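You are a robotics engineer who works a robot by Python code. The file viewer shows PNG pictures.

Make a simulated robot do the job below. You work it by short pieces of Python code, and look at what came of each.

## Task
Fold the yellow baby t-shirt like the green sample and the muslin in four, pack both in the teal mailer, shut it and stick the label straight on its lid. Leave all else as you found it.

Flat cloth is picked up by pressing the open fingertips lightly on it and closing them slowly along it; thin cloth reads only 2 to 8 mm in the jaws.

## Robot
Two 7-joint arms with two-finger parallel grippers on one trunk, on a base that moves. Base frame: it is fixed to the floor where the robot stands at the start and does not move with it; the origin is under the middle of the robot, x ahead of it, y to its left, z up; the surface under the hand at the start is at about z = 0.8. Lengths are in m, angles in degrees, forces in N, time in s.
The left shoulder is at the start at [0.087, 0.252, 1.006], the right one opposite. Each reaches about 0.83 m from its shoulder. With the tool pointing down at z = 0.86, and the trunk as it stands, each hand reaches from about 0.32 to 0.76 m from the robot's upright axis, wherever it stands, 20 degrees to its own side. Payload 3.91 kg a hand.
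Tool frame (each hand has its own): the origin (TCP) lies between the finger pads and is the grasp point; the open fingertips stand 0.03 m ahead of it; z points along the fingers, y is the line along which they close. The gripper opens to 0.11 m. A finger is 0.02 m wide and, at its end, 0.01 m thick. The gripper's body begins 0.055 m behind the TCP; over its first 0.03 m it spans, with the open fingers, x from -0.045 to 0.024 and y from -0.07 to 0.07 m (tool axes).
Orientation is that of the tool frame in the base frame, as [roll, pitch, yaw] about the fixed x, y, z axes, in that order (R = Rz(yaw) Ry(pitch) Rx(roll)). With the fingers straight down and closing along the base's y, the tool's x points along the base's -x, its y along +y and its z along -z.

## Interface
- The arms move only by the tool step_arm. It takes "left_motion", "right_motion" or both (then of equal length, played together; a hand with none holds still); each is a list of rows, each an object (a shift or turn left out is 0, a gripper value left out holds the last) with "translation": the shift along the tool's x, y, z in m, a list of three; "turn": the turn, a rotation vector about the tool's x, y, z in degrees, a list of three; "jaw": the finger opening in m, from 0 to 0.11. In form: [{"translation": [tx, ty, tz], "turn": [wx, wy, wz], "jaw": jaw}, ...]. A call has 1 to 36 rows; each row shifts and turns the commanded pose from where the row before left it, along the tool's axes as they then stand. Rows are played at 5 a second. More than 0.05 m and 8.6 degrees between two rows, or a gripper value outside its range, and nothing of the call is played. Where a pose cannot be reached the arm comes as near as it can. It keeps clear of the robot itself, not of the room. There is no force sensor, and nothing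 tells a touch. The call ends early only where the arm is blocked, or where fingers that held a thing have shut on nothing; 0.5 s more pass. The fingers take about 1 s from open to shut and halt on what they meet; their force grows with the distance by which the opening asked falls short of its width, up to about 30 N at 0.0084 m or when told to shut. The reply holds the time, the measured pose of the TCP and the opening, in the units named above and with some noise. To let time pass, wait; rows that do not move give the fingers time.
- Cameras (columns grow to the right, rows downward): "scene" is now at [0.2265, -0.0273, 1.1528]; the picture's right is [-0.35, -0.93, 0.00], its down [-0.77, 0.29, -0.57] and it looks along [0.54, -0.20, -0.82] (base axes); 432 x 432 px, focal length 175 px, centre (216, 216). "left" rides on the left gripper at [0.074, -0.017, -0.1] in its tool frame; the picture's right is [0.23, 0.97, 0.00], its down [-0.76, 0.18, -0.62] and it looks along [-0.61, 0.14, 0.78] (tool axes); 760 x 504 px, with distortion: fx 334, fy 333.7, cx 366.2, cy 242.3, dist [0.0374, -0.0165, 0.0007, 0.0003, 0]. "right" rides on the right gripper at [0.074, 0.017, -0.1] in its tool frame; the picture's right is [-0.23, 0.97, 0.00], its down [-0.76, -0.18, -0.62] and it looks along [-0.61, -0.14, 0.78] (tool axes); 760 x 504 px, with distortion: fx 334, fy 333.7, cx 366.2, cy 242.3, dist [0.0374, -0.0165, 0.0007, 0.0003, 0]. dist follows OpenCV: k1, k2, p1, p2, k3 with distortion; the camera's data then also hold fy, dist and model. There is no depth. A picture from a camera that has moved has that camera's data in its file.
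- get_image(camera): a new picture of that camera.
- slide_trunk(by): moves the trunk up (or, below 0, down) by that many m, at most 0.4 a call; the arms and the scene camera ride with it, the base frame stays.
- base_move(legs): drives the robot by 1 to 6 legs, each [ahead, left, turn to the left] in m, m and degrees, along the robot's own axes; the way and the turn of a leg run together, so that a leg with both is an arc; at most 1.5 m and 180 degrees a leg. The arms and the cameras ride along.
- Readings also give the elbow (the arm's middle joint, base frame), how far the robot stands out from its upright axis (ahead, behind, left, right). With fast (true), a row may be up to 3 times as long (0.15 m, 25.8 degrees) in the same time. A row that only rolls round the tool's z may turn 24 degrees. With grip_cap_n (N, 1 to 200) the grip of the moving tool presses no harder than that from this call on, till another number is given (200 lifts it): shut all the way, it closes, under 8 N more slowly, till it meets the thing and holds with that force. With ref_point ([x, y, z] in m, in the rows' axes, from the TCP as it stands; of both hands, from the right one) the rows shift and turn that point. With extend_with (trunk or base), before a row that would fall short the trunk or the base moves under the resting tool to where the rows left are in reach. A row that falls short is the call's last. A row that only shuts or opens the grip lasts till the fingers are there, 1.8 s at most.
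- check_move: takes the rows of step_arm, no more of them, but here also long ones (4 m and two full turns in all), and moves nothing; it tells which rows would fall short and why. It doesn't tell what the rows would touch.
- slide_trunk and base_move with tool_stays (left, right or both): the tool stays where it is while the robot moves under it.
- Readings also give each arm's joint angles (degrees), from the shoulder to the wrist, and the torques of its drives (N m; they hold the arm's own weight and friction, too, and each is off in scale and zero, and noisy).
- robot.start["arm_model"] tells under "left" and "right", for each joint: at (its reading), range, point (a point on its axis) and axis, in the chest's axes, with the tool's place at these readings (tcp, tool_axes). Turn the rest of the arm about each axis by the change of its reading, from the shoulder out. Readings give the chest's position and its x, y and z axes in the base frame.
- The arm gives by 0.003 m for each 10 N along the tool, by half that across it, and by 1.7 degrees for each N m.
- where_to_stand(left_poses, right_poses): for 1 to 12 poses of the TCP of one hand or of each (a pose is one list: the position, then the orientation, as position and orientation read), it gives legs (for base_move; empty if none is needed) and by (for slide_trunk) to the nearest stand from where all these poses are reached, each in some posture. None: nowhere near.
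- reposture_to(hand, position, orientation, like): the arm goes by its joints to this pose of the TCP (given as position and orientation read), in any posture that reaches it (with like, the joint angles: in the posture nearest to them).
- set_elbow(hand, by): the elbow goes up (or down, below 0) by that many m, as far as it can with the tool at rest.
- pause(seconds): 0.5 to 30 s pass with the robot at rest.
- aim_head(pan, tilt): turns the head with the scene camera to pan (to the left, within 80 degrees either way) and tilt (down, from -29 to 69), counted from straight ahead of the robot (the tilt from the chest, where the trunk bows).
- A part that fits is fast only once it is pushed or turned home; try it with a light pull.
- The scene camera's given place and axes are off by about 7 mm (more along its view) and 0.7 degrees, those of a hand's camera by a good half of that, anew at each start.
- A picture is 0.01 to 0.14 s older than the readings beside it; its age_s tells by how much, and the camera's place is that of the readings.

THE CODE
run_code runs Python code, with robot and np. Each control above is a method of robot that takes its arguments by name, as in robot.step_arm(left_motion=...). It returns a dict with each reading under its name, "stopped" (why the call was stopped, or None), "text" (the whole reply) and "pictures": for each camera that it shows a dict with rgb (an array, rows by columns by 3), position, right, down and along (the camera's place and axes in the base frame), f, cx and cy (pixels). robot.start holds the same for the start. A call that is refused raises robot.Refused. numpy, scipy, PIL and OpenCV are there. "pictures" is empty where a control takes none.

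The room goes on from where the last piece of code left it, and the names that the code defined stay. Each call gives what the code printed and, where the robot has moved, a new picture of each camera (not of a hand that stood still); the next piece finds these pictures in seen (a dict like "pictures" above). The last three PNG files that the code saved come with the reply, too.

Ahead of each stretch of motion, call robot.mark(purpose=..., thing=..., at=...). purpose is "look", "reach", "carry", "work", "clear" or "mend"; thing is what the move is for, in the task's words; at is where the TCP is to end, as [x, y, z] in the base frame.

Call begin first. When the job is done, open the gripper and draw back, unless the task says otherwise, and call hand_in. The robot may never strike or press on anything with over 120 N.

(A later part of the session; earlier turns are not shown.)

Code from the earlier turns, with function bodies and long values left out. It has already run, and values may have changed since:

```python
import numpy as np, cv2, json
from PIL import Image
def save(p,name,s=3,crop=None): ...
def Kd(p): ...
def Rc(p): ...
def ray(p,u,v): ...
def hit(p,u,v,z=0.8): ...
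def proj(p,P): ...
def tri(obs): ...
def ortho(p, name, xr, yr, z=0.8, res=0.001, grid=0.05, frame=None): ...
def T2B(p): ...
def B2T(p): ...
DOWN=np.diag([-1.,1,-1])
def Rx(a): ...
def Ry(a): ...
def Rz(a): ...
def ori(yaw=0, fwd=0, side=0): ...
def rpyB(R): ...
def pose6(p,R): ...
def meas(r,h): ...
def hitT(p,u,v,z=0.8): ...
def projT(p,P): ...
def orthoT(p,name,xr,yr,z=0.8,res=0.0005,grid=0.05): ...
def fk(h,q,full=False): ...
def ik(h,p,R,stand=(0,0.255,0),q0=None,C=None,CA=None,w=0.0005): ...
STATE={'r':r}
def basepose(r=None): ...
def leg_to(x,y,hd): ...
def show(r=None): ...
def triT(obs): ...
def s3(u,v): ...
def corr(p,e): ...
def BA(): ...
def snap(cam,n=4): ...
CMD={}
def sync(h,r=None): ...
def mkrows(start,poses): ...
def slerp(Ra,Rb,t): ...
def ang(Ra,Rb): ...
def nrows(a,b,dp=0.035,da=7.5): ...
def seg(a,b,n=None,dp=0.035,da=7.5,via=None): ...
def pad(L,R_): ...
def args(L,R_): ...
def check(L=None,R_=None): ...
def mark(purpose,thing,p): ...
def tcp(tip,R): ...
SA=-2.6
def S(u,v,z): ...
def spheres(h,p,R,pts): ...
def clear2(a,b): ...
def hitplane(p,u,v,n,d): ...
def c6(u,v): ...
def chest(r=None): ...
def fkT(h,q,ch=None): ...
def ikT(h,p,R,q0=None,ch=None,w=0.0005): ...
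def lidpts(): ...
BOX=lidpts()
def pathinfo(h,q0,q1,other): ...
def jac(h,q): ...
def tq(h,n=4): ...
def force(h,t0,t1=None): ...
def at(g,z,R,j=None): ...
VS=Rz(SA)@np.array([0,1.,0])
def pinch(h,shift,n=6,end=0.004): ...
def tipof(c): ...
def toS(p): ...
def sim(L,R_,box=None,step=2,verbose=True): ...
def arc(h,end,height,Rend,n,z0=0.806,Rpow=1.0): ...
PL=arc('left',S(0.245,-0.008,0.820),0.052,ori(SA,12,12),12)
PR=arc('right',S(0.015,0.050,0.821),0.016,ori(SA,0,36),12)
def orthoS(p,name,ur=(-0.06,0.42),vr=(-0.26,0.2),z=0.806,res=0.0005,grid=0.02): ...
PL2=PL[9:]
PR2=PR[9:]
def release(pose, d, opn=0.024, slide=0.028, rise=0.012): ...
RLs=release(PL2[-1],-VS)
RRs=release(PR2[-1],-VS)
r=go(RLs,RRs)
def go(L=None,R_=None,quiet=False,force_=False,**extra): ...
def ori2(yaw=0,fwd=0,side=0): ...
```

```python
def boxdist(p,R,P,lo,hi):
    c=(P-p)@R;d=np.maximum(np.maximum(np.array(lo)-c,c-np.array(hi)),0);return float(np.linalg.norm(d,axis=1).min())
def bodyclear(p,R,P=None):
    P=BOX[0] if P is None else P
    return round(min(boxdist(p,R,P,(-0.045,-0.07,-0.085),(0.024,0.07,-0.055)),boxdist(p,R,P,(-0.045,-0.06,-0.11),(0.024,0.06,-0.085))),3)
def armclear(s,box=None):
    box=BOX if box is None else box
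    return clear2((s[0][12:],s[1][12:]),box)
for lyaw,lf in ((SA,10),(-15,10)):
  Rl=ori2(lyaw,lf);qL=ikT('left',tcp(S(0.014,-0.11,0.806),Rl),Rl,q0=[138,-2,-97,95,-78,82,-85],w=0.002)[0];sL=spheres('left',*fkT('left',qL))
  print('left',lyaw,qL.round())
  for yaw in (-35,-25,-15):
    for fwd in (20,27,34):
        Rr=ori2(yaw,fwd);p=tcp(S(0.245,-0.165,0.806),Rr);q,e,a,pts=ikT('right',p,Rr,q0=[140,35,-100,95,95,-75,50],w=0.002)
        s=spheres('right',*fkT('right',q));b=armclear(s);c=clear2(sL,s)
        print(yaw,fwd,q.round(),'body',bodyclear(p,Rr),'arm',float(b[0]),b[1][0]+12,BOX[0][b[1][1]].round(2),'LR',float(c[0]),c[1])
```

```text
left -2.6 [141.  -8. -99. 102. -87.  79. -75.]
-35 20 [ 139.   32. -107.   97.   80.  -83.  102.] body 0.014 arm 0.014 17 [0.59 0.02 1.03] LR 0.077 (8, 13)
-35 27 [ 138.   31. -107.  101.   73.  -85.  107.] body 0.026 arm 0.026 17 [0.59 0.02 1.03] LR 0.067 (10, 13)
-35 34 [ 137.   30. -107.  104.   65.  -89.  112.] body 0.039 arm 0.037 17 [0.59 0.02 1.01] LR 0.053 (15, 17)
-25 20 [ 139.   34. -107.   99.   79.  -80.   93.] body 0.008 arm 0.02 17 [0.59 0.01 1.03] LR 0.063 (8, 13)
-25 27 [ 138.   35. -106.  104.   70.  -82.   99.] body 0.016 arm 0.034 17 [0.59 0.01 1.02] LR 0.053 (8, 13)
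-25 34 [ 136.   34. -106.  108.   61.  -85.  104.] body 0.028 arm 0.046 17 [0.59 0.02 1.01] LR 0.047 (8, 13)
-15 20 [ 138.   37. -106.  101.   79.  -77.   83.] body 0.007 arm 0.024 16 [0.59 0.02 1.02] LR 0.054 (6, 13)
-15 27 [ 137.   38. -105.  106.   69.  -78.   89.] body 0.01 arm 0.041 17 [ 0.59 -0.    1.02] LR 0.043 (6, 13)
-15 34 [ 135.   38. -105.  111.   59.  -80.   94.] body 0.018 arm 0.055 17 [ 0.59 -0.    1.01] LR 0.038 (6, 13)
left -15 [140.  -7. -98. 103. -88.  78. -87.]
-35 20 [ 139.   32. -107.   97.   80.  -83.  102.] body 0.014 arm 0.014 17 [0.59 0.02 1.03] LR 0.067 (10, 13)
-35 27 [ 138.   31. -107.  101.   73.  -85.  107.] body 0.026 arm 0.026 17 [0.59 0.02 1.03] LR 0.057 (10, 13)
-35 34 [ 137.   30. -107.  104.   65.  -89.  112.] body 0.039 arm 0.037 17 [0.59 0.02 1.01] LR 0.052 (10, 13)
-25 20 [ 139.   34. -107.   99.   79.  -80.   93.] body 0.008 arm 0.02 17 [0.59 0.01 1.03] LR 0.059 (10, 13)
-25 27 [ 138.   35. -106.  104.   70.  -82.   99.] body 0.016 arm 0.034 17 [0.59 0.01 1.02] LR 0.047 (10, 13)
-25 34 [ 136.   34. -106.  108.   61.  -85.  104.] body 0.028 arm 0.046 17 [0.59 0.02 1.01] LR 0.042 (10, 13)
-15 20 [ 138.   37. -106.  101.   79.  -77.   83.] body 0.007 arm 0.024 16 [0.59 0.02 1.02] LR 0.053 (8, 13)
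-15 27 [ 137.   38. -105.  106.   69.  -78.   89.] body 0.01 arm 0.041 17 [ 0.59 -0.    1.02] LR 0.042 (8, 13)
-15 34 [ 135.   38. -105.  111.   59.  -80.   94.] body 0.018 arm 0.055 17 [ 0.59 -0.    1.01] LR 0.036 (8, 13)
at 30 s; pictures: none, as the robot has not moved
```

```python
from scipy.interpolate import CubicSpline
def spline(a,keys,ns):
    # keys: list of poses, ns: rows per leg
    ts=np.r_[0,np.cumsum(ns)];P=[a[0]]+[k[0] for k in keys];cs=CubicSpline(ts,np.array(P),bc_type='natural');out=[];prev=a
    for k,n,t0 in zip(keys,ns,ts):
        jb=prev[2] if k[2] is None else k[2]
        for i in range(1,n+1):
            j=prev[2]+(jb-prev[2])*i/n
            if abs(jb-prev[2])/n<0.0035: j=jb
            out.append((cs(t0+i),slerp(prev[1],k[1],i/n),j))
        prev=(k[0],k[1],jb)
    return out
RrS=ori2(-31,30);RlH=ori2(SA,8)
gR=S(0.245,-0.168,0.8);gL=S(0.016,-0.111,0.8)
preR=(tcp(gR+[0,0,0.012]-0.045*RrS[:,2],RrS),RrS,0.034);preL=at(gL,0.85,RlH,0.032)
PL=spline(CMD['left'],[(np.array([0.60,0.27,0.91]),ori2(SA,10,5),0.032),(np.array([0.50,0.35,0.93]),RlH,None),(np.array([0.42,0.25,0.92]),RlH,None),preL],[3,4,4,4])
PR=spline(CMD['right'],[(np.array([0.41,0.19,0.92]),ori2(SA,3,20),0.034),(np.array([0.48,0.12,0.93]),ori2(-15,15,4),None),(np.array([0.55,0.105,0.90]),ori2(-28,27),None),preR],[3,4,4,4])
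def sim(L,R_,box=None,step=2):
    box=BOX if box is None else box
    if L and R_: L,R_=pad(L,R_)
    n=len(L or R_);q={h:np.array(STATE['r'][h+'_joint angles']) for h in ('left','right')};ch=chest()
    for i in sorted(set(list(range(0,n,step))+[n-1])):
        s={};msg=''
        for h,ps in (('left',L),('right',R_)):
            if ps:
                q[h],e,a,_=ikT(h,ps[i][0],ps[i][1],q0=q[h],ch=ch,w=0.002)
            f=fkT(h,q[h],ch);s[h]=spheres(h,*f)
            if ps:
                b=armclear(s[h],box);msg+=' | %s %s e%.3f body %.3f arm %.3f(%d)'%(h[0],q[h].round().astype(int),e,bodyclear(f[0],f[1],box[0]),b[0],b[1][0]+12)
        c=clear2(s['left'],s['right'])
        print(i,msg,'| LR',float(c[0]),c[1])
sim(PL,PR);check(PL,PR)
```

```text
0  | l [ 129   -6  -85   60 -104   99 -121] e0.000 body 0.114 arm 0.111(15) | r [132  39 -88 131  94 -61  97] e0.000 body 0.166 arm 0.090(21) | LR 0.04 (13, 9)
2  | l [ 130    7  -80   77 -100  102 -117] e0.000 body 0.168 arm 0.185(15) | r [140  40 -87 130 102 -73  96] e0.000 body 0.158 arm 0.124(22) | LR 0.026 (13, 10)
4  | l [ 129   20  -76   94  -95  104 -111] e0.000 body 0.226 arm 0.257(15) | r [145  41 -89 127 100 -82  98] e0.000 body 0.137 arm 0.132(18) | LR 0.065 (13, 10)
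6  | l [ 128   27  -73  109  -90  105 -103] e0.000 body 0.260 arm 0.303(15) | r [147  40 -94 123  94 -88 100] e0.000 body 0.105 arm 0.118(17) | LR 0.081 (4, 10)
8  | l [129  22 -73 115 -88 105 -92] e0.000 body 0.243 arm 0.291(15) | r [147  37 -98 119  86 -90 104] e0.000 body 0.079 arm 0.097(17) | LR 0.046 (4, 13)
10  | l [129  11 -75 113 -88 104 -83] e0.000 body 0.208 arm 0.256(15) | r [ 146   33 -102  114   79  -91  109] e0.000 body 0.062 arm 0.078(17) | LR -0.015 (4, 13)
12  | l [129   1 -78 107 -91 102 -79] e0.000 body 0.176 arm 0.225(15) | r [ 144   33 -104  111   76  -90  108] e0.000 body 0.045 arm 0.061(17) | LR 0.011 (6, 13)
14  | l [128  -8 -81  99 -94 100 -78] e0.000 body 0.118 arm 0.176(12) | r [ 143   32 -105  107   74  -89  107] e0.000 body 0.029 arm 0.049(17) | LR 0.033 (10, 13)
CHECK: every row is in reach
at 30 s; pictures: scene
```

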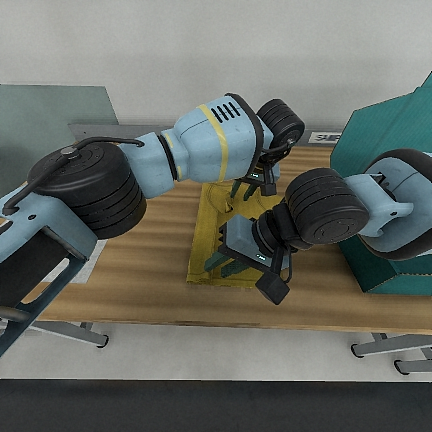

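```python
PL=spline(CMD['left'],[(np.array([0.61,0.27,0.90]),ori2(SA,10,5),0.032),(np.array([0.50,0.37,0.93]),RlH,None),(np.array([0.395,0.28,0.905]),RlH,None),preL],[3,4,4,5])
PR=spline(CMD['right'],[(np.array([0.41,0.18,0.915]),ori2(SA,3,20),0.034),(np.array([0.50,0.115,0.92]),ori2(-17,17,3),None),(np.array([0.575,0.105,0.885]),ori2(-29,28),None),preR],[3,4,4,3])
sim(PL,PR);
PL,PR=pad(PL,PR)
mark('reach','yellow baby t-shirt',preR[0])
r=go(PL[:7],PR[:7])
D0=snap('scene',4);DR=snap('right',2);DL=snap('left',2)
orthoS(D0,'o1.png');orthoS(DL,'o2.png')
```

```text
0  | l [ 129   -6  -85   58 -104   99 -122] e0.000 body 0.115 arm 0.110(15) | r [132  40 -88 132  94 -61  97] e0.000 body 0.161 arm 0.089(21) | LR 0.045 (13, 9)
2  | l [ 129    6  -81   74 -101  100 -118] e0.000 body 0.169 arm 0.182(15) | r [139  42 -87 131 102 -73  95] e0.000 body 0.146 arm 0.122(22) | LR 0.04 (13, 10)
4  | l [ 129   20  -77   93  -95  103 -113] e0.000 body 0.234 arm 0.262(15) | r [144  42 -90 127  98 -82  98] e0.000 body 0.128 arm 0.128(17) | LR 0.082 (13, 10)
6  | l [ 128   30  -73  110  -89  104 -105] e0.000 body 0.280 arm 0.321(15) | r [146  39 -96 121  90 -88 100] e0.000 body 0.089 arm 0.105(17) | LR 0.102 (4, 11)
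8  | l [128  28 -73 121 -87 104 -91] e0.000 body 0.275 arm 0.320(15) | r [ 145   36 -100  115   83  -89  103] e0.000 body 0.058 arm 0.078(17) | LR 0.065 (4, 13)
10  | l [128  16 -76 122 -88 103 -79] e0.000 body 0.248 arm 0.293(15) | r [ 143   32 -103  110   76  -90  108] e0.000 body 0.046 arm 0.060(17) | LR 0.037 (4, 13)
12  | l [128   5 -79 116 -90 102 -74] e0.000 body 0.200 arm 0.254(12) | r [ 143   32 -105  108   74  -89  107] e0.000 body 0.034 arm 0.051(17) | LR 0.048 (4, 13)
14  | l [128  -4 -81 105 -93 100 -76] e0.000 body 0.145 arm 0.201(12) | r [ 143   32 -105  107   73  -89  107] e0.000 body 0.029 arm 0.049(17) | LR 0.042 (8, 13)
15  | l [128  -8 -82  99 -94  99 -78] e0.000 body 0.118 arm 0.176(12) | r [ 143   32 -105  107   73  -89  107] e0.000 body 0.029 arm 0.049(17) | LR 0.033 (10, 13)
left err mm [-0.6 -1.3  1. ] deg 0.0 jaw 0.0314
right err mm [ 1.5 -1.3 -1.4] deg 0.5 jaw 0.0343
t 32.2 stopped None base [0.015 0.252 1.4  ] chest [0.1794, 0.197, 1.0177]
left [0.4994 0.3687 0.931 ] z [ 0.14 -0.01 -0.99] y [0.05 1.   0.  ] jaw 0.0314 q [134.0, 31.4, -80.2, 110.2, -85.9, 98.8, -104.7] tq [17.35, -0.89, 8.61, -2.16, 0.07, 0.17, 0.12] elb [0.39 0.66 1.06]
right [0.5015 0.1137 0.9186] z [ 0.29 -0.03 -0.96] y [0.29 0.95 0.06] jaw 0.0343 q [146.0, 39.1, -95.9, 120.4, 90.6, -87.8, 99.8] tq [14.87, -1.16, 7.93, -2.34, -0.31, -0.02, -0.05] elb [ 0.37 -0.18  1.1 ]
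at 32 s; pictures: scene, right, left, o1.png, o2.png
```

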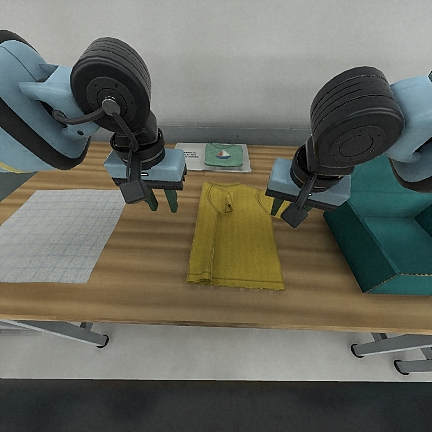

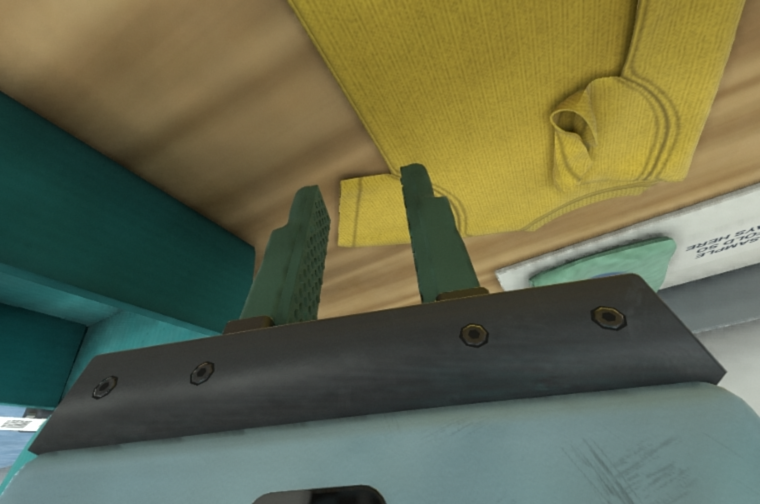

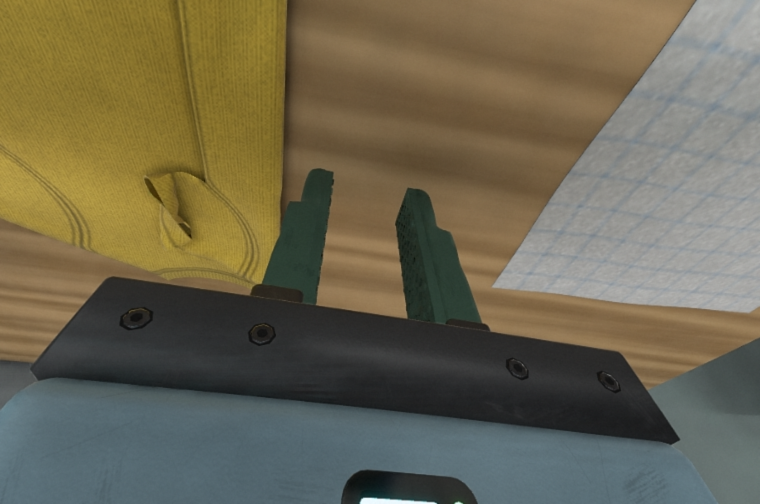

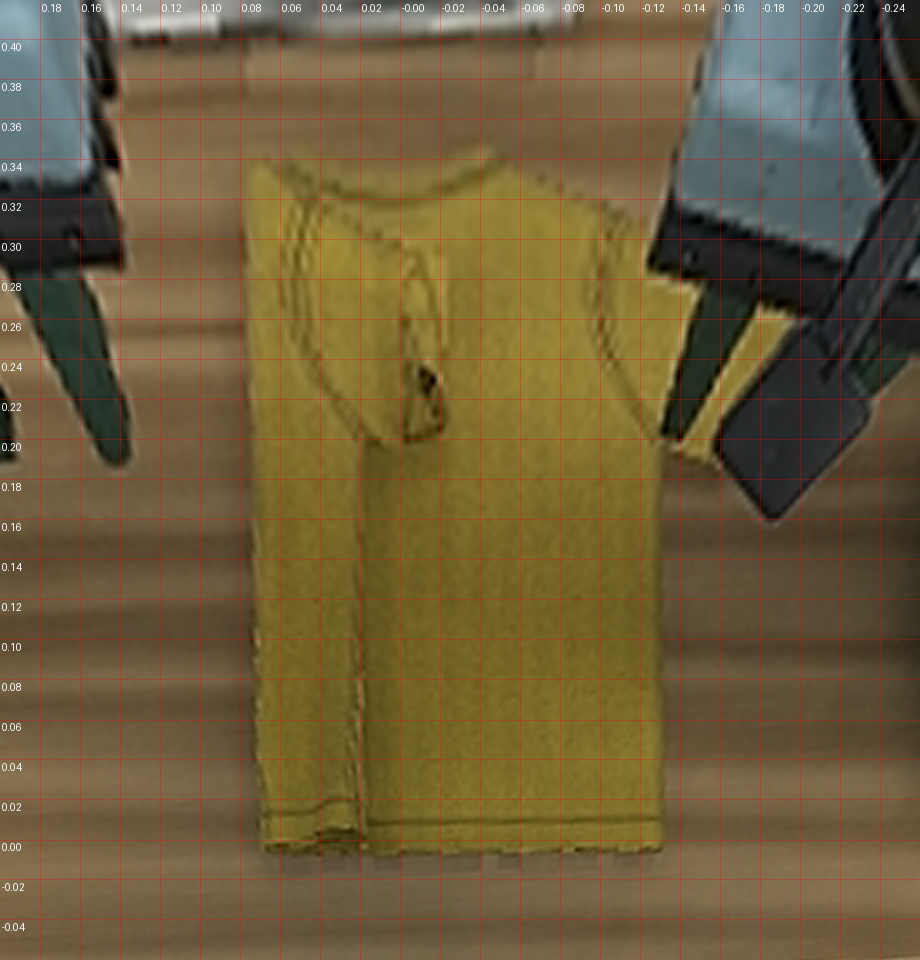

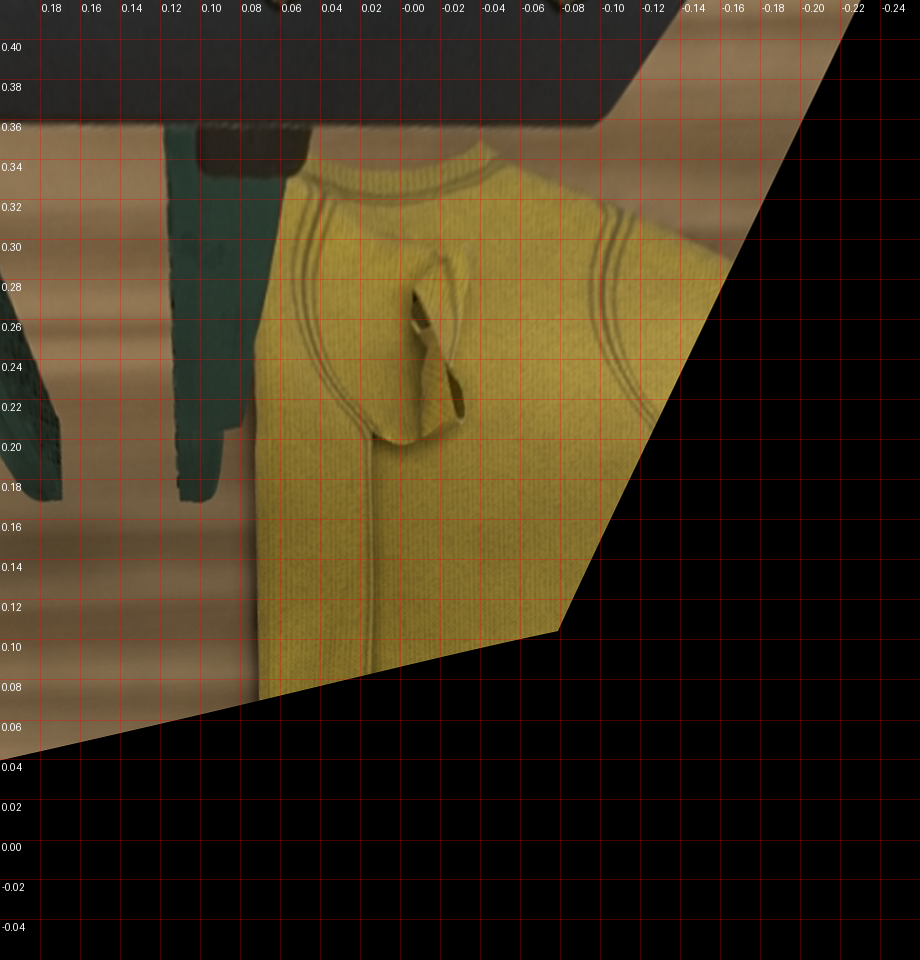

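```python
gL=S(0.012,-0.109,0.8);preL=at(gL,0.845,RlH,0.032)
PLb=spline(CMD['left'],[(np.array([0.395,0.28,0.905]),RlH,None),preL],[4,5])
r=go(PLb,PR[7:])
T0={h:np.array(STATE['r'][h+'_joint torques']) for h in ('left','right')}
def overlay(p,h,pose,name,s=2,crop=None):
    im=cv2.resize(p['rgb'],None,fx=s,fy=s,interpolation=cv2.INTER_CUBIC);P,R,j=pose
    for sg in (-1,1):
        c=np.array([P+R@[x,sg*y,0.03] for x,y in ((-.01,j/2),(.01,j/2),(.01,j/2+.008),(-.01,j/2+.008))])
        uv=(projT(p,c)+.5)*s-.5;cv2.polylines(im,[np.round(uv).astype(np.int32)],True,(255,0,0),1)
    if crop: im=im[crop[1]*s:crop[3]*s,crop[0]*s:crop[2]*s]
    Image.fromarray(im).save(name)
overlay(snap('left',2),'left',at(gL,0.807,RlH,0.032),'o1.png',crop=(150,30,600,330))
overlay(snap('right',2),'right',at(gR,0.810,RrS,0.034),'o2.png',crop=(150,30,600,330))
```

```text
left err mm [ 0.5 -2.1 -0.3] deg 0.4 jaw 0.0314
right err mm [ 1.1 -0.3 -2.2] deg 0.3 jaw 0.0343
t 34.5 stopped None base [0.015 0.252 1.4  ] chest [0.1796, 0.1974, 1.0176]
left [0.3919 0.1367 0.8744] z [ 0.14 -0.   -0.99] y [0.04 1.   0.  ] jaw 0.0314 q [132.5, -7.3, -86.0, 99.6, -90.1, 93.8, -76.9] tq [15.88, 1.04, 9.37, -1.31, -0.08, 0.04, 0.22] elb [0.42 0.44 1.05]
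right [0.5946 0.0881 0.8748] z [ 0.43 -0.25 -0.87] y [0.51 0.86 0.  ] jaw 0.0343 q [142.1, 32.5, -104.8, 107.2, 73.1, -88.8, 106.9] tq [16.99, 0.12, 8.04, -1.41, -0.56, -0.1, -0.01] elb [ 0.4  -0.15  1.08]
at 34 s; pictures: scene, right, left, o1.png, o2.png
```

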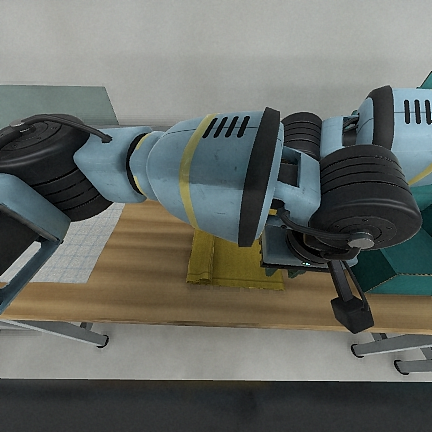

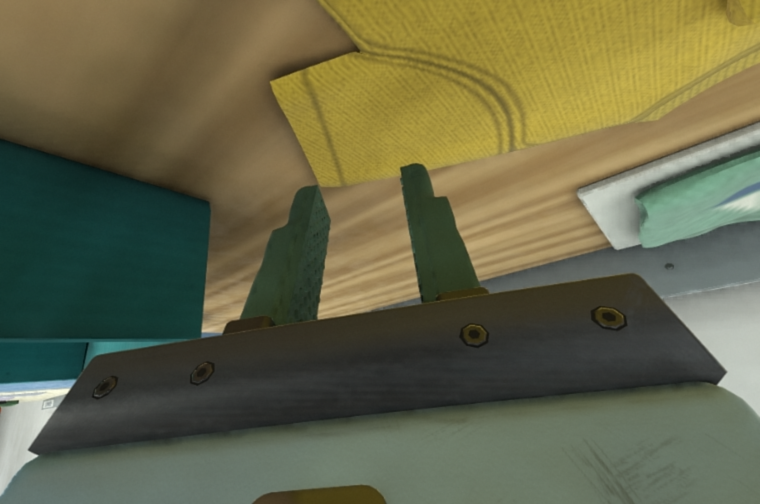

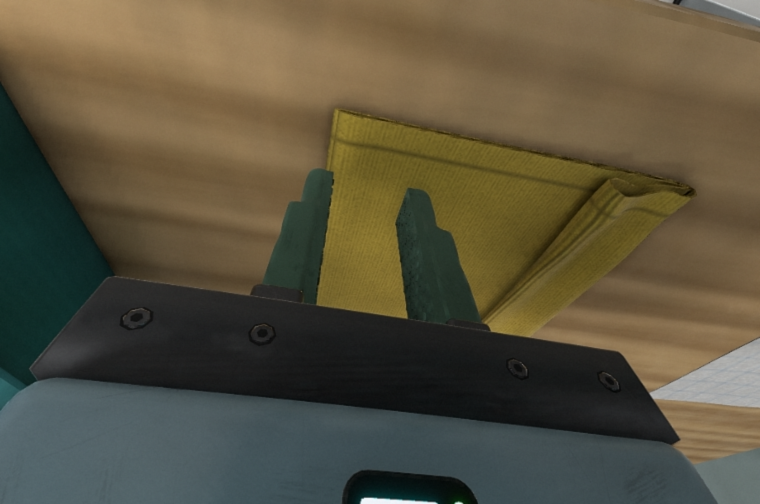

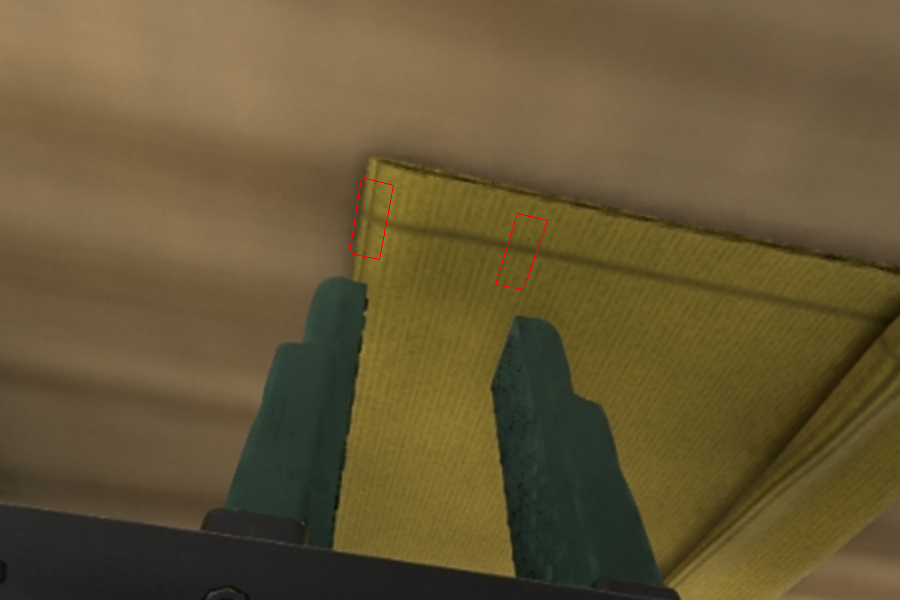

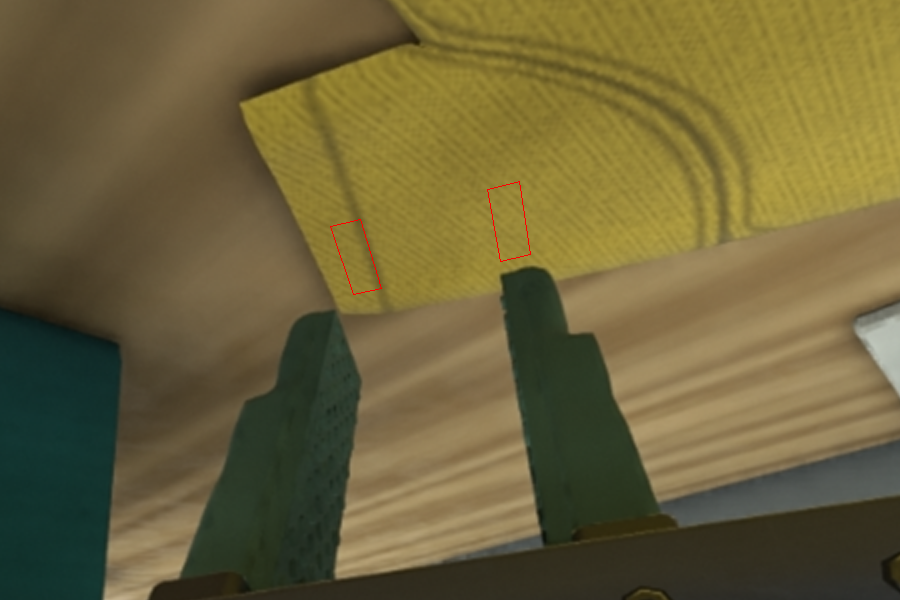

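```python
mark('reach','yellow baby t-shirt',at(gR,0.8075,RrS)[0])
r=go(seg(CMD['left'],at(gL,0.812,RlH),2)+[at(gL,0.807,RlH),at(gL,0.804,RlH)],seg(CMD['right'],at(gR,0.818,RrS),2)+[at(gR,0.811,RrS),at(gR,0.8075,RrS)],quiet=True)
F={h:force(h,T0[h]) for h in T0};E={h:(meas(r,h)[0]-CMD[h][0])[2] for h in T0};print(F,E)
if all(0.0017<e<0.006 for e in E.values()):
    mark('work','yellow baby t-shirt',CMD['right'][0]+RrS[:,1]*0.015)
    r=go(pinch('left',RlH[:,1]),pinch('right',RrS[:,1]))
```

```text
left err mm [ 0.2 -2.   1.4] deg 0.2 jaw 0.0317
right err mm [ 1.  -0.1  1.5] deg 0.2 jaw 0.0343
{'left': np.float64(5.7), 'right': np.float64(6.7)} {'left': np.float64(0.001391957937752819), 'right': np.float64(0.0015192378864667955)}
at 36 s; pictures: scene, right, left
```

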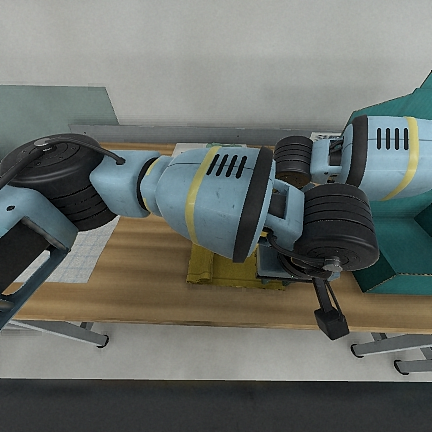

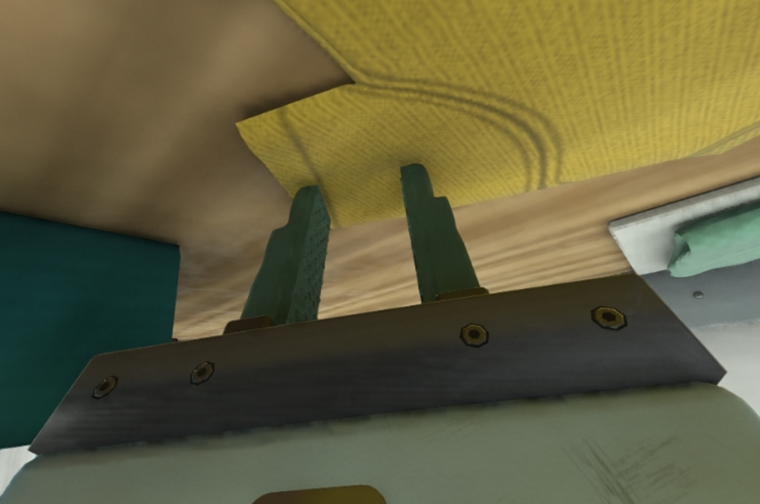

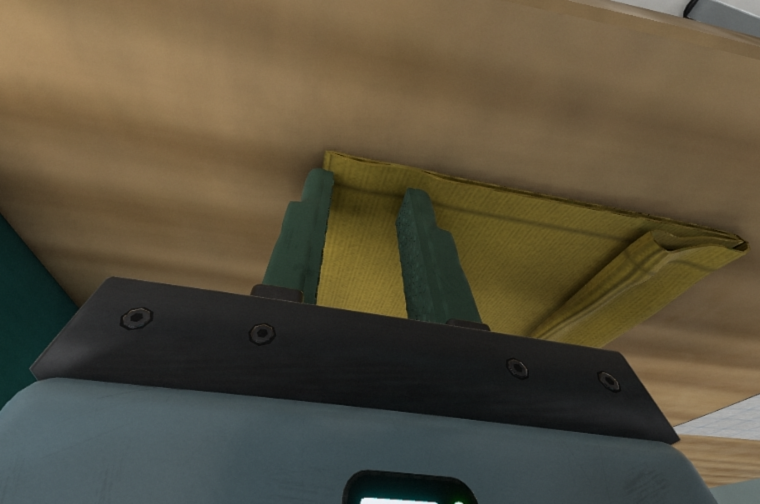

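```python
for h in CMD: pass
def pinch(h,shift,n=6,end=0.004,dz=0.0):
    p,R,j=CMD[h];out=[]
    for i in range(1,n+1):
        jj=j+(end-j)*i/n;out.append((p+np.array(shift)*(j-jj)/2+[0,0,dz],R,jj))
    out.append((out[-1][0],R,0.0));return out
mark('work','yellow baby t-shirt',CMD['right'][0]+RrS[:,1]*0.015)
r=go(pinch('left',RlH[:,1],dz=-0.001),pinch('right',RrS[:,1],dz=-0.001))
for h in CMD: print(toS(tipof(meas(r,h))))
PR=arc('right',S(0.250,0.012,0.828),0.048,ori2(0,16,-10),12,z0=0.809)
PL=arc('left',S(0.012,-0.049,0.821),0.014,ori2(SA,2,-36),12)
sim(PL,PR);check(PL,PR)
```

```text
left err mm [-0.7 -2.4  2.4] deg 0.5 jaw 0.0048
right err mm [0.9 0.2 2.4] deg 0.3 jaw 0.0031
t 42.1 stopped None base [0.015 0.252 1.4  ] chest [0.1789, 0.1974, 1.0182]
left [0.3913 0.1503 0.8351] z [ 0.15 -0.01 -0.99] y [ 0.04  1.   -0.01] jaw 0.0048 q [129.1, -4.8, -90.1, 103.6, -94.6, 90.5, -75.4] tq [13.76, 0.25, 6.65, -0.88, 0.31, 0.41, 0.16] elb [0.43 0.45 1.03]
right [0.6214 0.0898 0.8349] z [ 0.43 -0.25 -0.87] y [0.52 0.86 0.  ] jaw 0.0031 q [137.6, 30.1, -107.1, 101.0, 69.2, -84.3, 105.7] tq [13.02, -0.53, 5.16, -0.58, 0.4, 0.36, -0.02] elb [ 0.41 -0.13  1.06]
[ 0.01163375 -0.09760758  0.80542224]
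[ 0.25301625 -0.15442974  0.80886739]
0  | l [129  -2 -89 106 -95  89 -76] e0.000 body 0.130 arm 0.181(12) | r [ 139   30 -106  100   71  -85  102] e0.000 body 0.025 arm 0.028(17) | LR 0.059 (8, 13)
2  | l [127   3 -87 110 -96  86 -76] e0.000 body 0.149 arm 0.205(12) | r [ 141   27 -104   97   76  -87   95] e0.000 body 0.034 arm 0.028(17) | LR 0.055 (8, 13)
4  | l [125   8 -84 115 -97  82 -77] e0.000 body 0.171 arm 0.227(13) | r [ 141   21 -102   92   80  -88   89] e0.000 body 0.068 arm 0.036(18) | LR 0.053 (9, 13)
6  | l [122  14 -82 119 -98  78 -79] e0.000 body 0.193 arm 0.250(13) | r [ 141   15 -101   86   82  -89   83] e0.000 body 0.108 arm 0.046(18) | LR 0.053 (12, 13)
8  | l [119  19 -81 122 -99  73 -81] e0.000 body 0.214 arm 0.271(13) | r [ 139   10 -100   80   84  -89   77] e0.000 body 0.145 arm 0.055(19) | LR 0.05 (12, 13)
10  | l [ 115   24  -80  124 -100   68  -84] e0.000 body 0.227 arm 0.288(13) | r [ 137    6 -100   75   85  -88   71] e0.000 body 0.170 arm 0.058(20) | LR 0.048 (12, 13)
11  | l [ 113   26  -79  125 -100   65  -85] e0.000 body 0.232 arm 0.294(13) | r [ 136    5 -101   73   85  -87   68] e0.000 body 0.177 arm 0.057(20) | LR 0.048 (12, 13)
CHECK: every row is in reach
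at 42 s; pictures: scene, right, left
```

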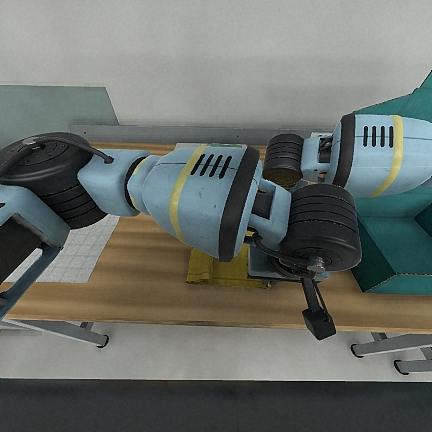

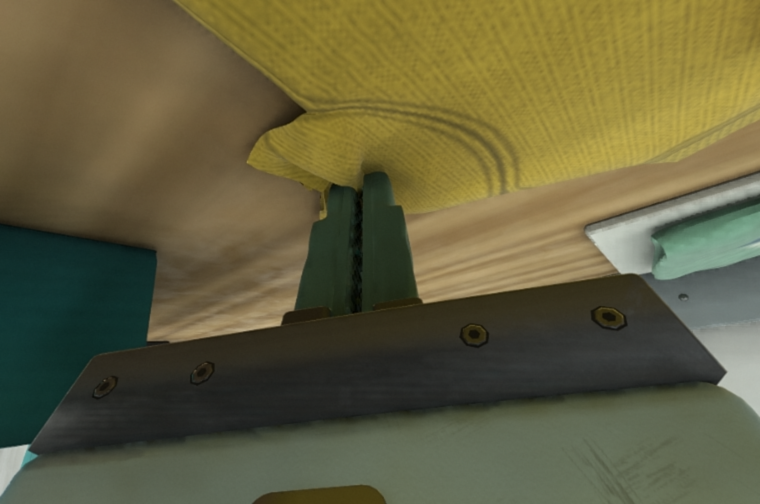

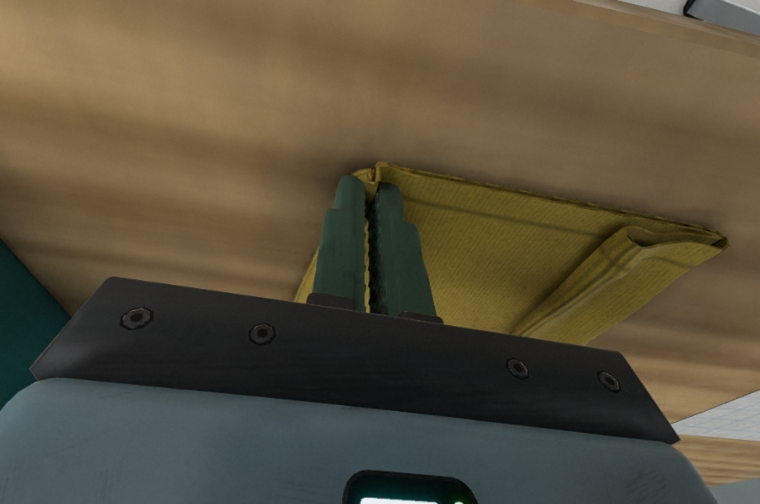

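```python
mark('work','yellow baby t-shirt',PR[-1][0])
r=go(PL[:11],PR[:11])
orthoS(snap('right',2),'o1.png',(0.1,0.4),(-0.16,0.16),z=0.812,res=0.0004);orthoS(snap('left',2),'o2.png',(-0.04,0.16),(-0.14,0.12),z=0.808,res=0.0003)
```

```text
left err mm [ 0.3 -2.2  0.1] deg 0.4 jaw 0.0046
right err mm [ 0.5 -0.7 -1.8] deg 0.3 jaw 0.0029
t 45.0 stopped None base [0.015 0.252 1.4  ] chest [0.1794, 0.1967, 1.0181]
left [0.3979 0.2112 0.8499] z [ 0.02 -0.54 -0.84] y [ 0.04  0.84 -0.54] jaw 0.0046 q [116.4, 23.7, -80.6, 124.2, -99.9, 67.1, -83.1] tq [15.88, -1.24, 8.55, -0.08, 0.07, -0.38, 0.19] elb [0.41 0.62 0.96]
right [0.6304 0.2475 0.868 ] z [ 0.29 -0.17 -0.94] y [ 0.05  0.99 -0.16] jaw 0.0029 q [137.6, 5.7, -100.9, 74.7, 85.1, -87.3, 71.2] tq [20.01, 1.96, 7.51, -1.77, -0.37, 0.0, -0.04] elb [0.44 0.01 1.07]
at 45 s; pictures: scene, right, left, o1.png, o2.png
```

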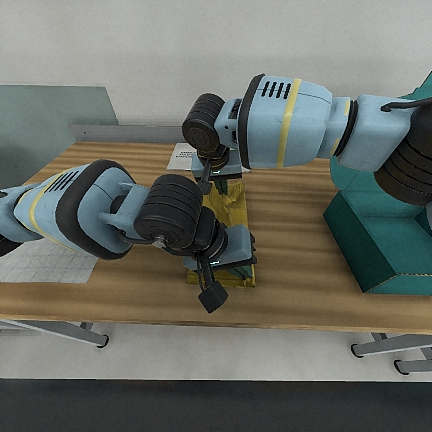

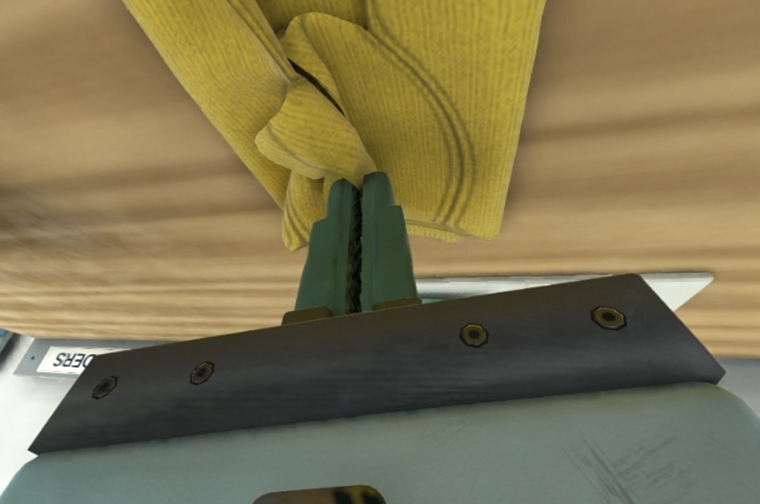

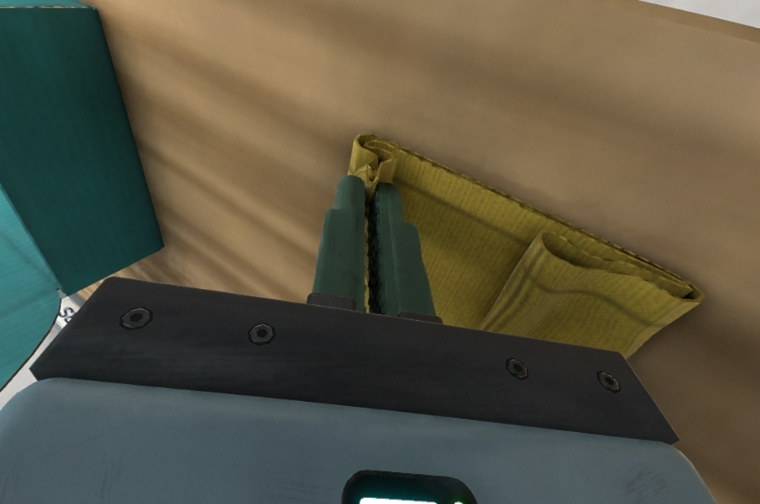

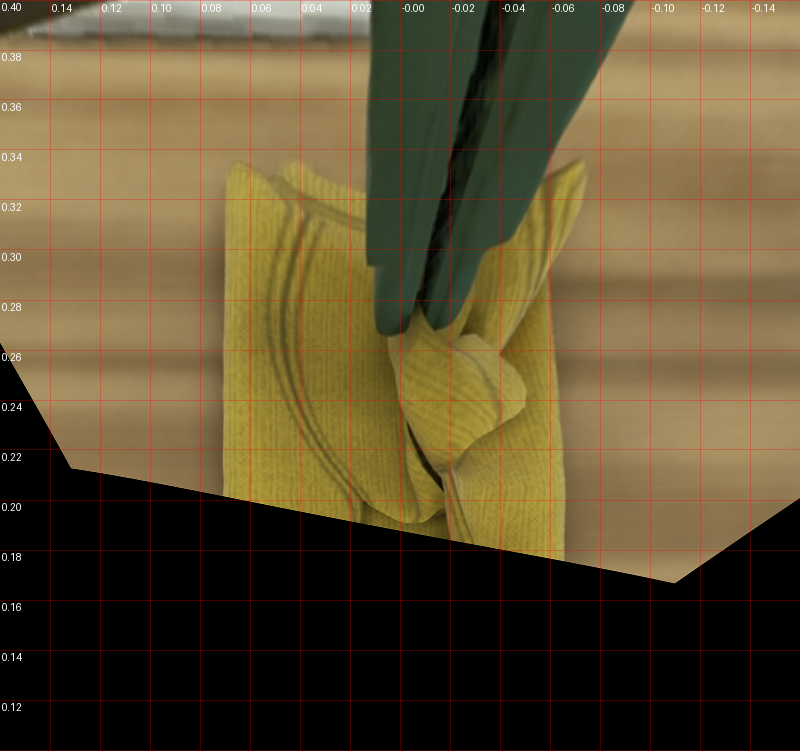

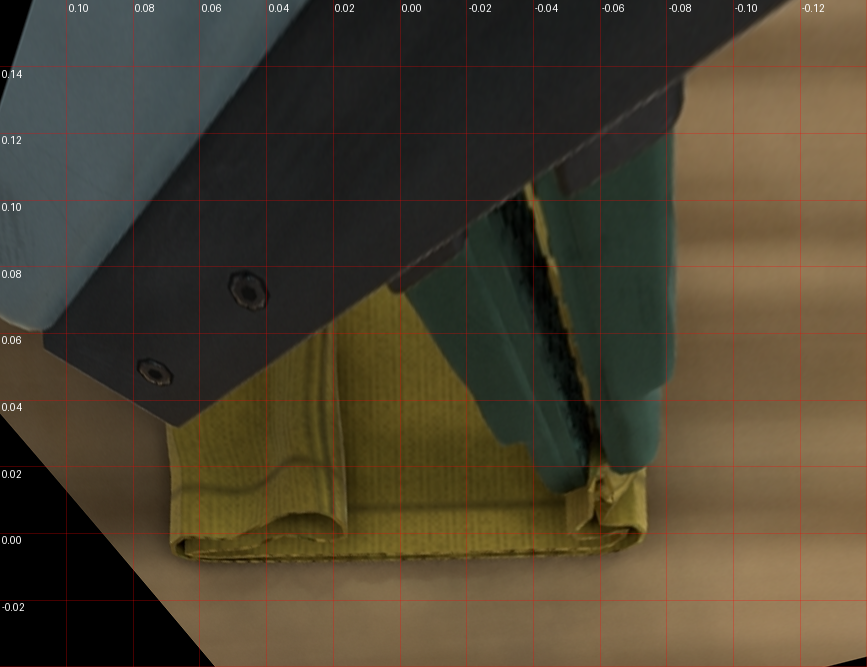

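```python
Re=ori2(16,15,-10);eR=(tcp(S(0.250,0.004,0.824),Re),Re,None)
PR2=seg(CMD['right'],eR,3);PL2=seg(CMD['left'],PL[-1],3)
sim(PL2,PR2)
r=go(PL2,PR2)
orthoS(snap('right',2),'o1.png',(0.1,0.4),(-0.16,0.16),z=0.812,res=0.0004);save(snap('scene',4),'a1.png',8,(170,160,280,260))
```

```text
0  | l [ 115   25  -80  125 -100   66  -84] e0.000 body 0.228 arm 0.290(13) | r [ 137    7 -101   76   85  -86   66] e0.000 body 0.166 arm 0.056(20) | LR 0.047 (12, 13)
2  | l [ 114   26  -80  125 -100   64  -85] e0.000 body 0.232 arm 0.294(13) | r [ 136    9 -101   79   84  -82   54] e0.000 body 0.158 arm 0.049(19) | LR 0.045 (7, 13)
left err mm [ 0.1 -2.4 -0.2] deg 0.4 jaw 0.0046
right err mm [ 1.  -0.7 -1.4] deg 0.6 jaw 0.0029
t 46.2 stopped None base [0.015 0.252 1.4  ] chest [0.1794, 0.1967, 1.0181]
left [0.3981 0.2138 0.8451] z [ 0.01 -0.58 -0.81] y [ 0.03  0.81 -0.58] jaw 0.0046 q [114.1, 25.6, -80.2, 124.9, -100.4, 64.3, -84.5] tq [15.96, -0.17, 9.09, 0.16, 0.16, -0.43, 0.13] elb [0.4  0.63 0.95]
right [0.6305 0.2427 0.8511] z [ 0.29 -0.08 -0.95] y [-0.28  0.95 -0.16] jaw 0.0029 q [135.3, 9.5, -99.9, 78.5, 83.6, -82.7, 53.6] tq [19.69, 0.43, 7.72, -1.7, -0.23, -0.06, 0.0] elb [ 0.44 -0.02  1.06]
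at 46 s; pictures: scene, right, left, o1.png, a1.png
```

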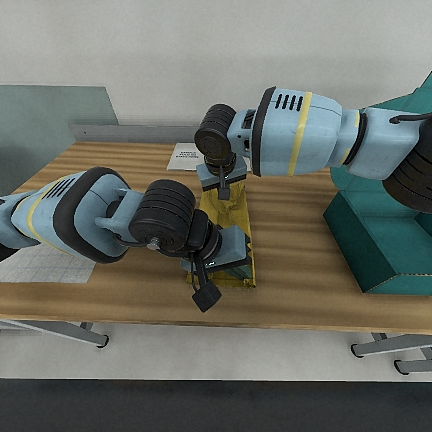

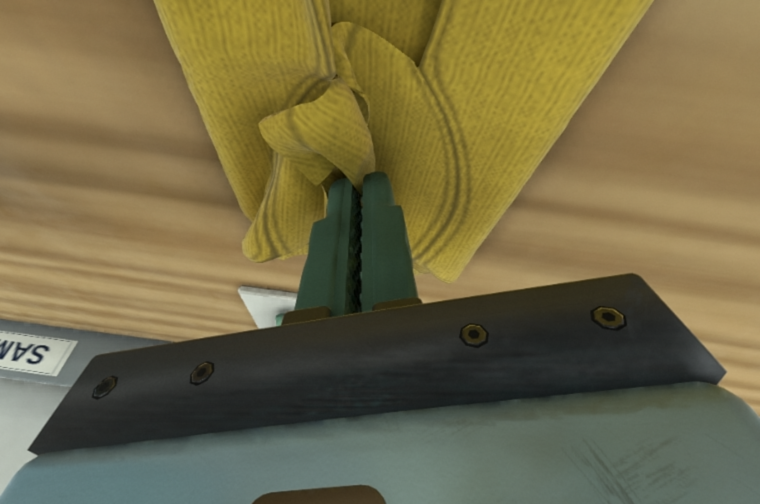

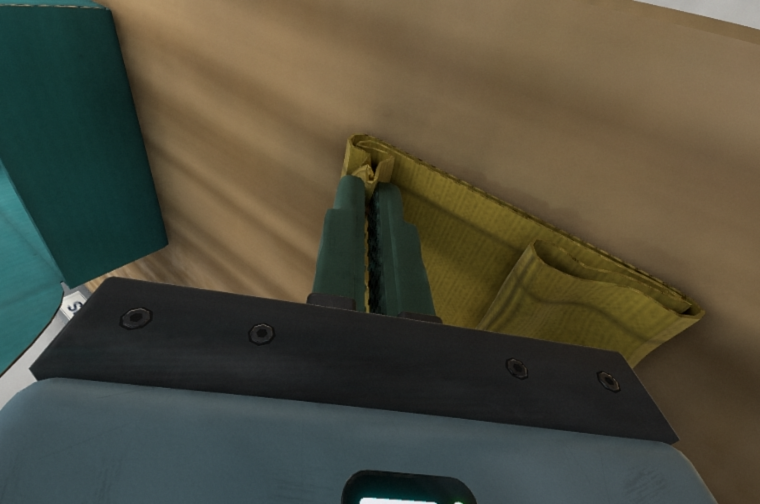

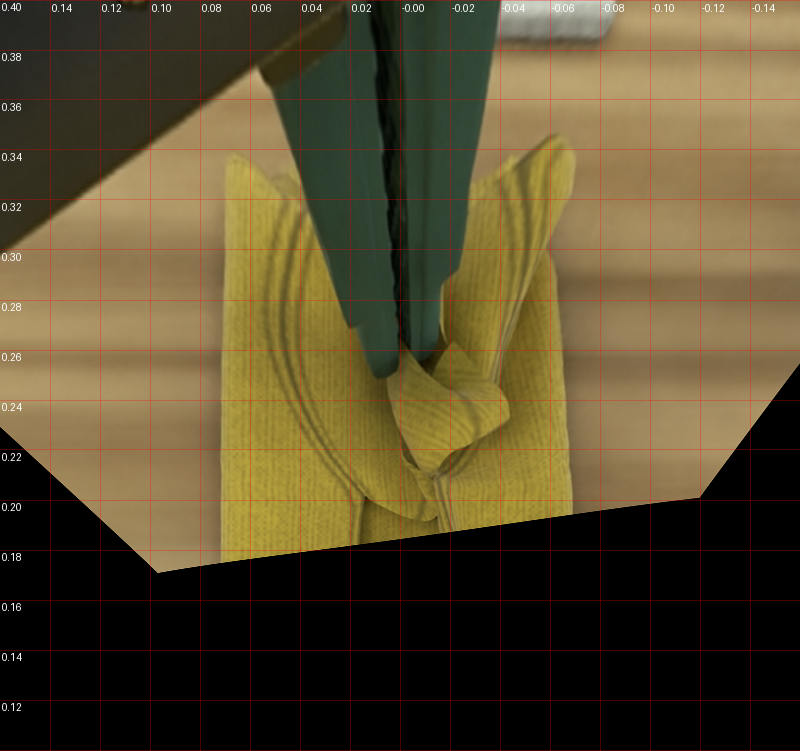

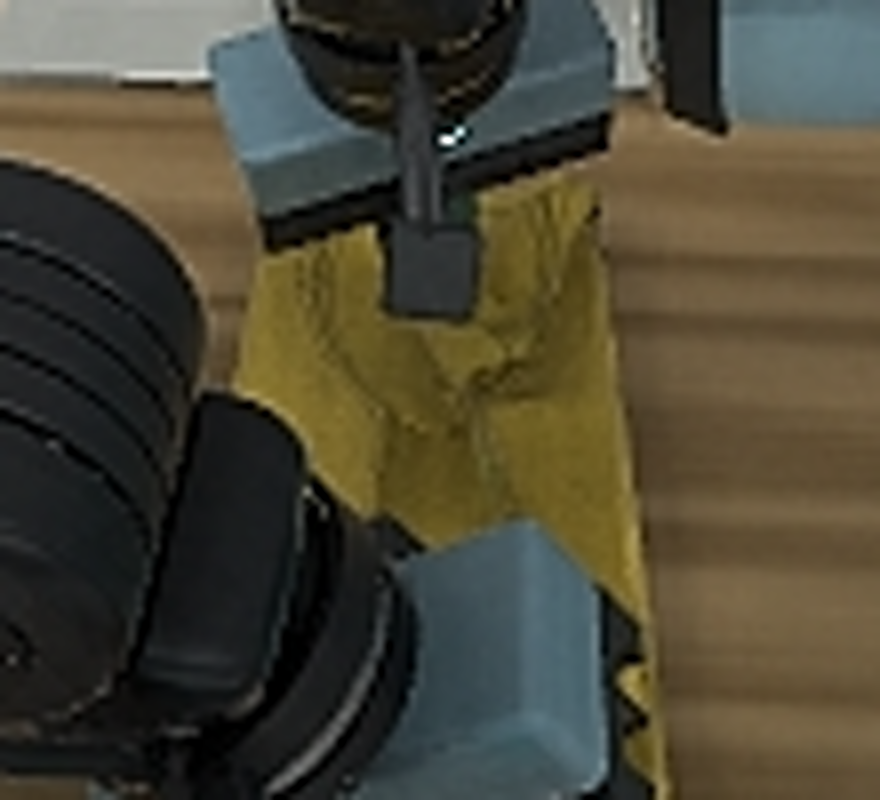

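```python
RLs=release(CMD['left'],VS);RRs=release(CMD['right'],VS,slide=0.03,rise=0.008)
sim(RLs,RRs,step=4)
mark('clear','yellow baby t-shirt',RRs[-1][0])
r=go(RLs,RRs)
orthoS(snap('right',2),'o1.png',(0.1,0.4),(-0.16,0.16),z=0.812,res=0.0004);orthoS(snap('left',2),'o2.png',(-0.04,0.16),(-0.14,0.12),z=0.808,res=0.0003)
```

```text
0  | l [114  27 -80 126 -99  64 -86] e0.000 body 0.235 arm 0.298(12) | r [ 136    8 -100   78   84  -83   54] e0.000 body 0.163 arm 0.051(19) | LR 0.045 (7, 13)
4  | l [117  34 -74 129 -90  67 -89] e0.000 body 0.262 arm 0.330(12) | r [138   0 -98  68  86 -86  52] e0.000 body 0.203 arm 0.070(20) | LR 0.044 (7, 13)
left err mm [ 0.1 -1.9  0.5] deg 0.4 jaw 0.0286
right err mm [ 1.  -0.1 -1.3] deg 0.6 jaw 0.0278
t 47.8 stopped None base [0.015 0.252 1.4  ] chest [0.1795, 0.1967, 1.0183]
left [0.4003 0.2614 0.8898] z [ 0.01 -0.58 -0.81] y [ 0.03  0.81 -0.58] jaw 0.0286 q [117.5, 33.7, -74.3, 128.7, -90.5, 67.3, -88.6] tq [15.16, -0.72, 8.22, -0.85, 0.09, -0.49, 0.14] elb [0.38 0.67 0.98]
right [0.6328 0.293  0.8863] z [ 0.29 -0.08 -0.95] y [-0.27  0.95 -0.16] jaw 0.0278 q [137.5, 0.4, -97.7, 67.7, 86.8, -86.0, 51.2] tq [19.21, 1.83, 7.12, -2.13, -0.43, 0.03, -0.05] elb [0.43 0.04 1.07]
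at 48 s; pictures: scene, right, left, o1.png, o2.png
```

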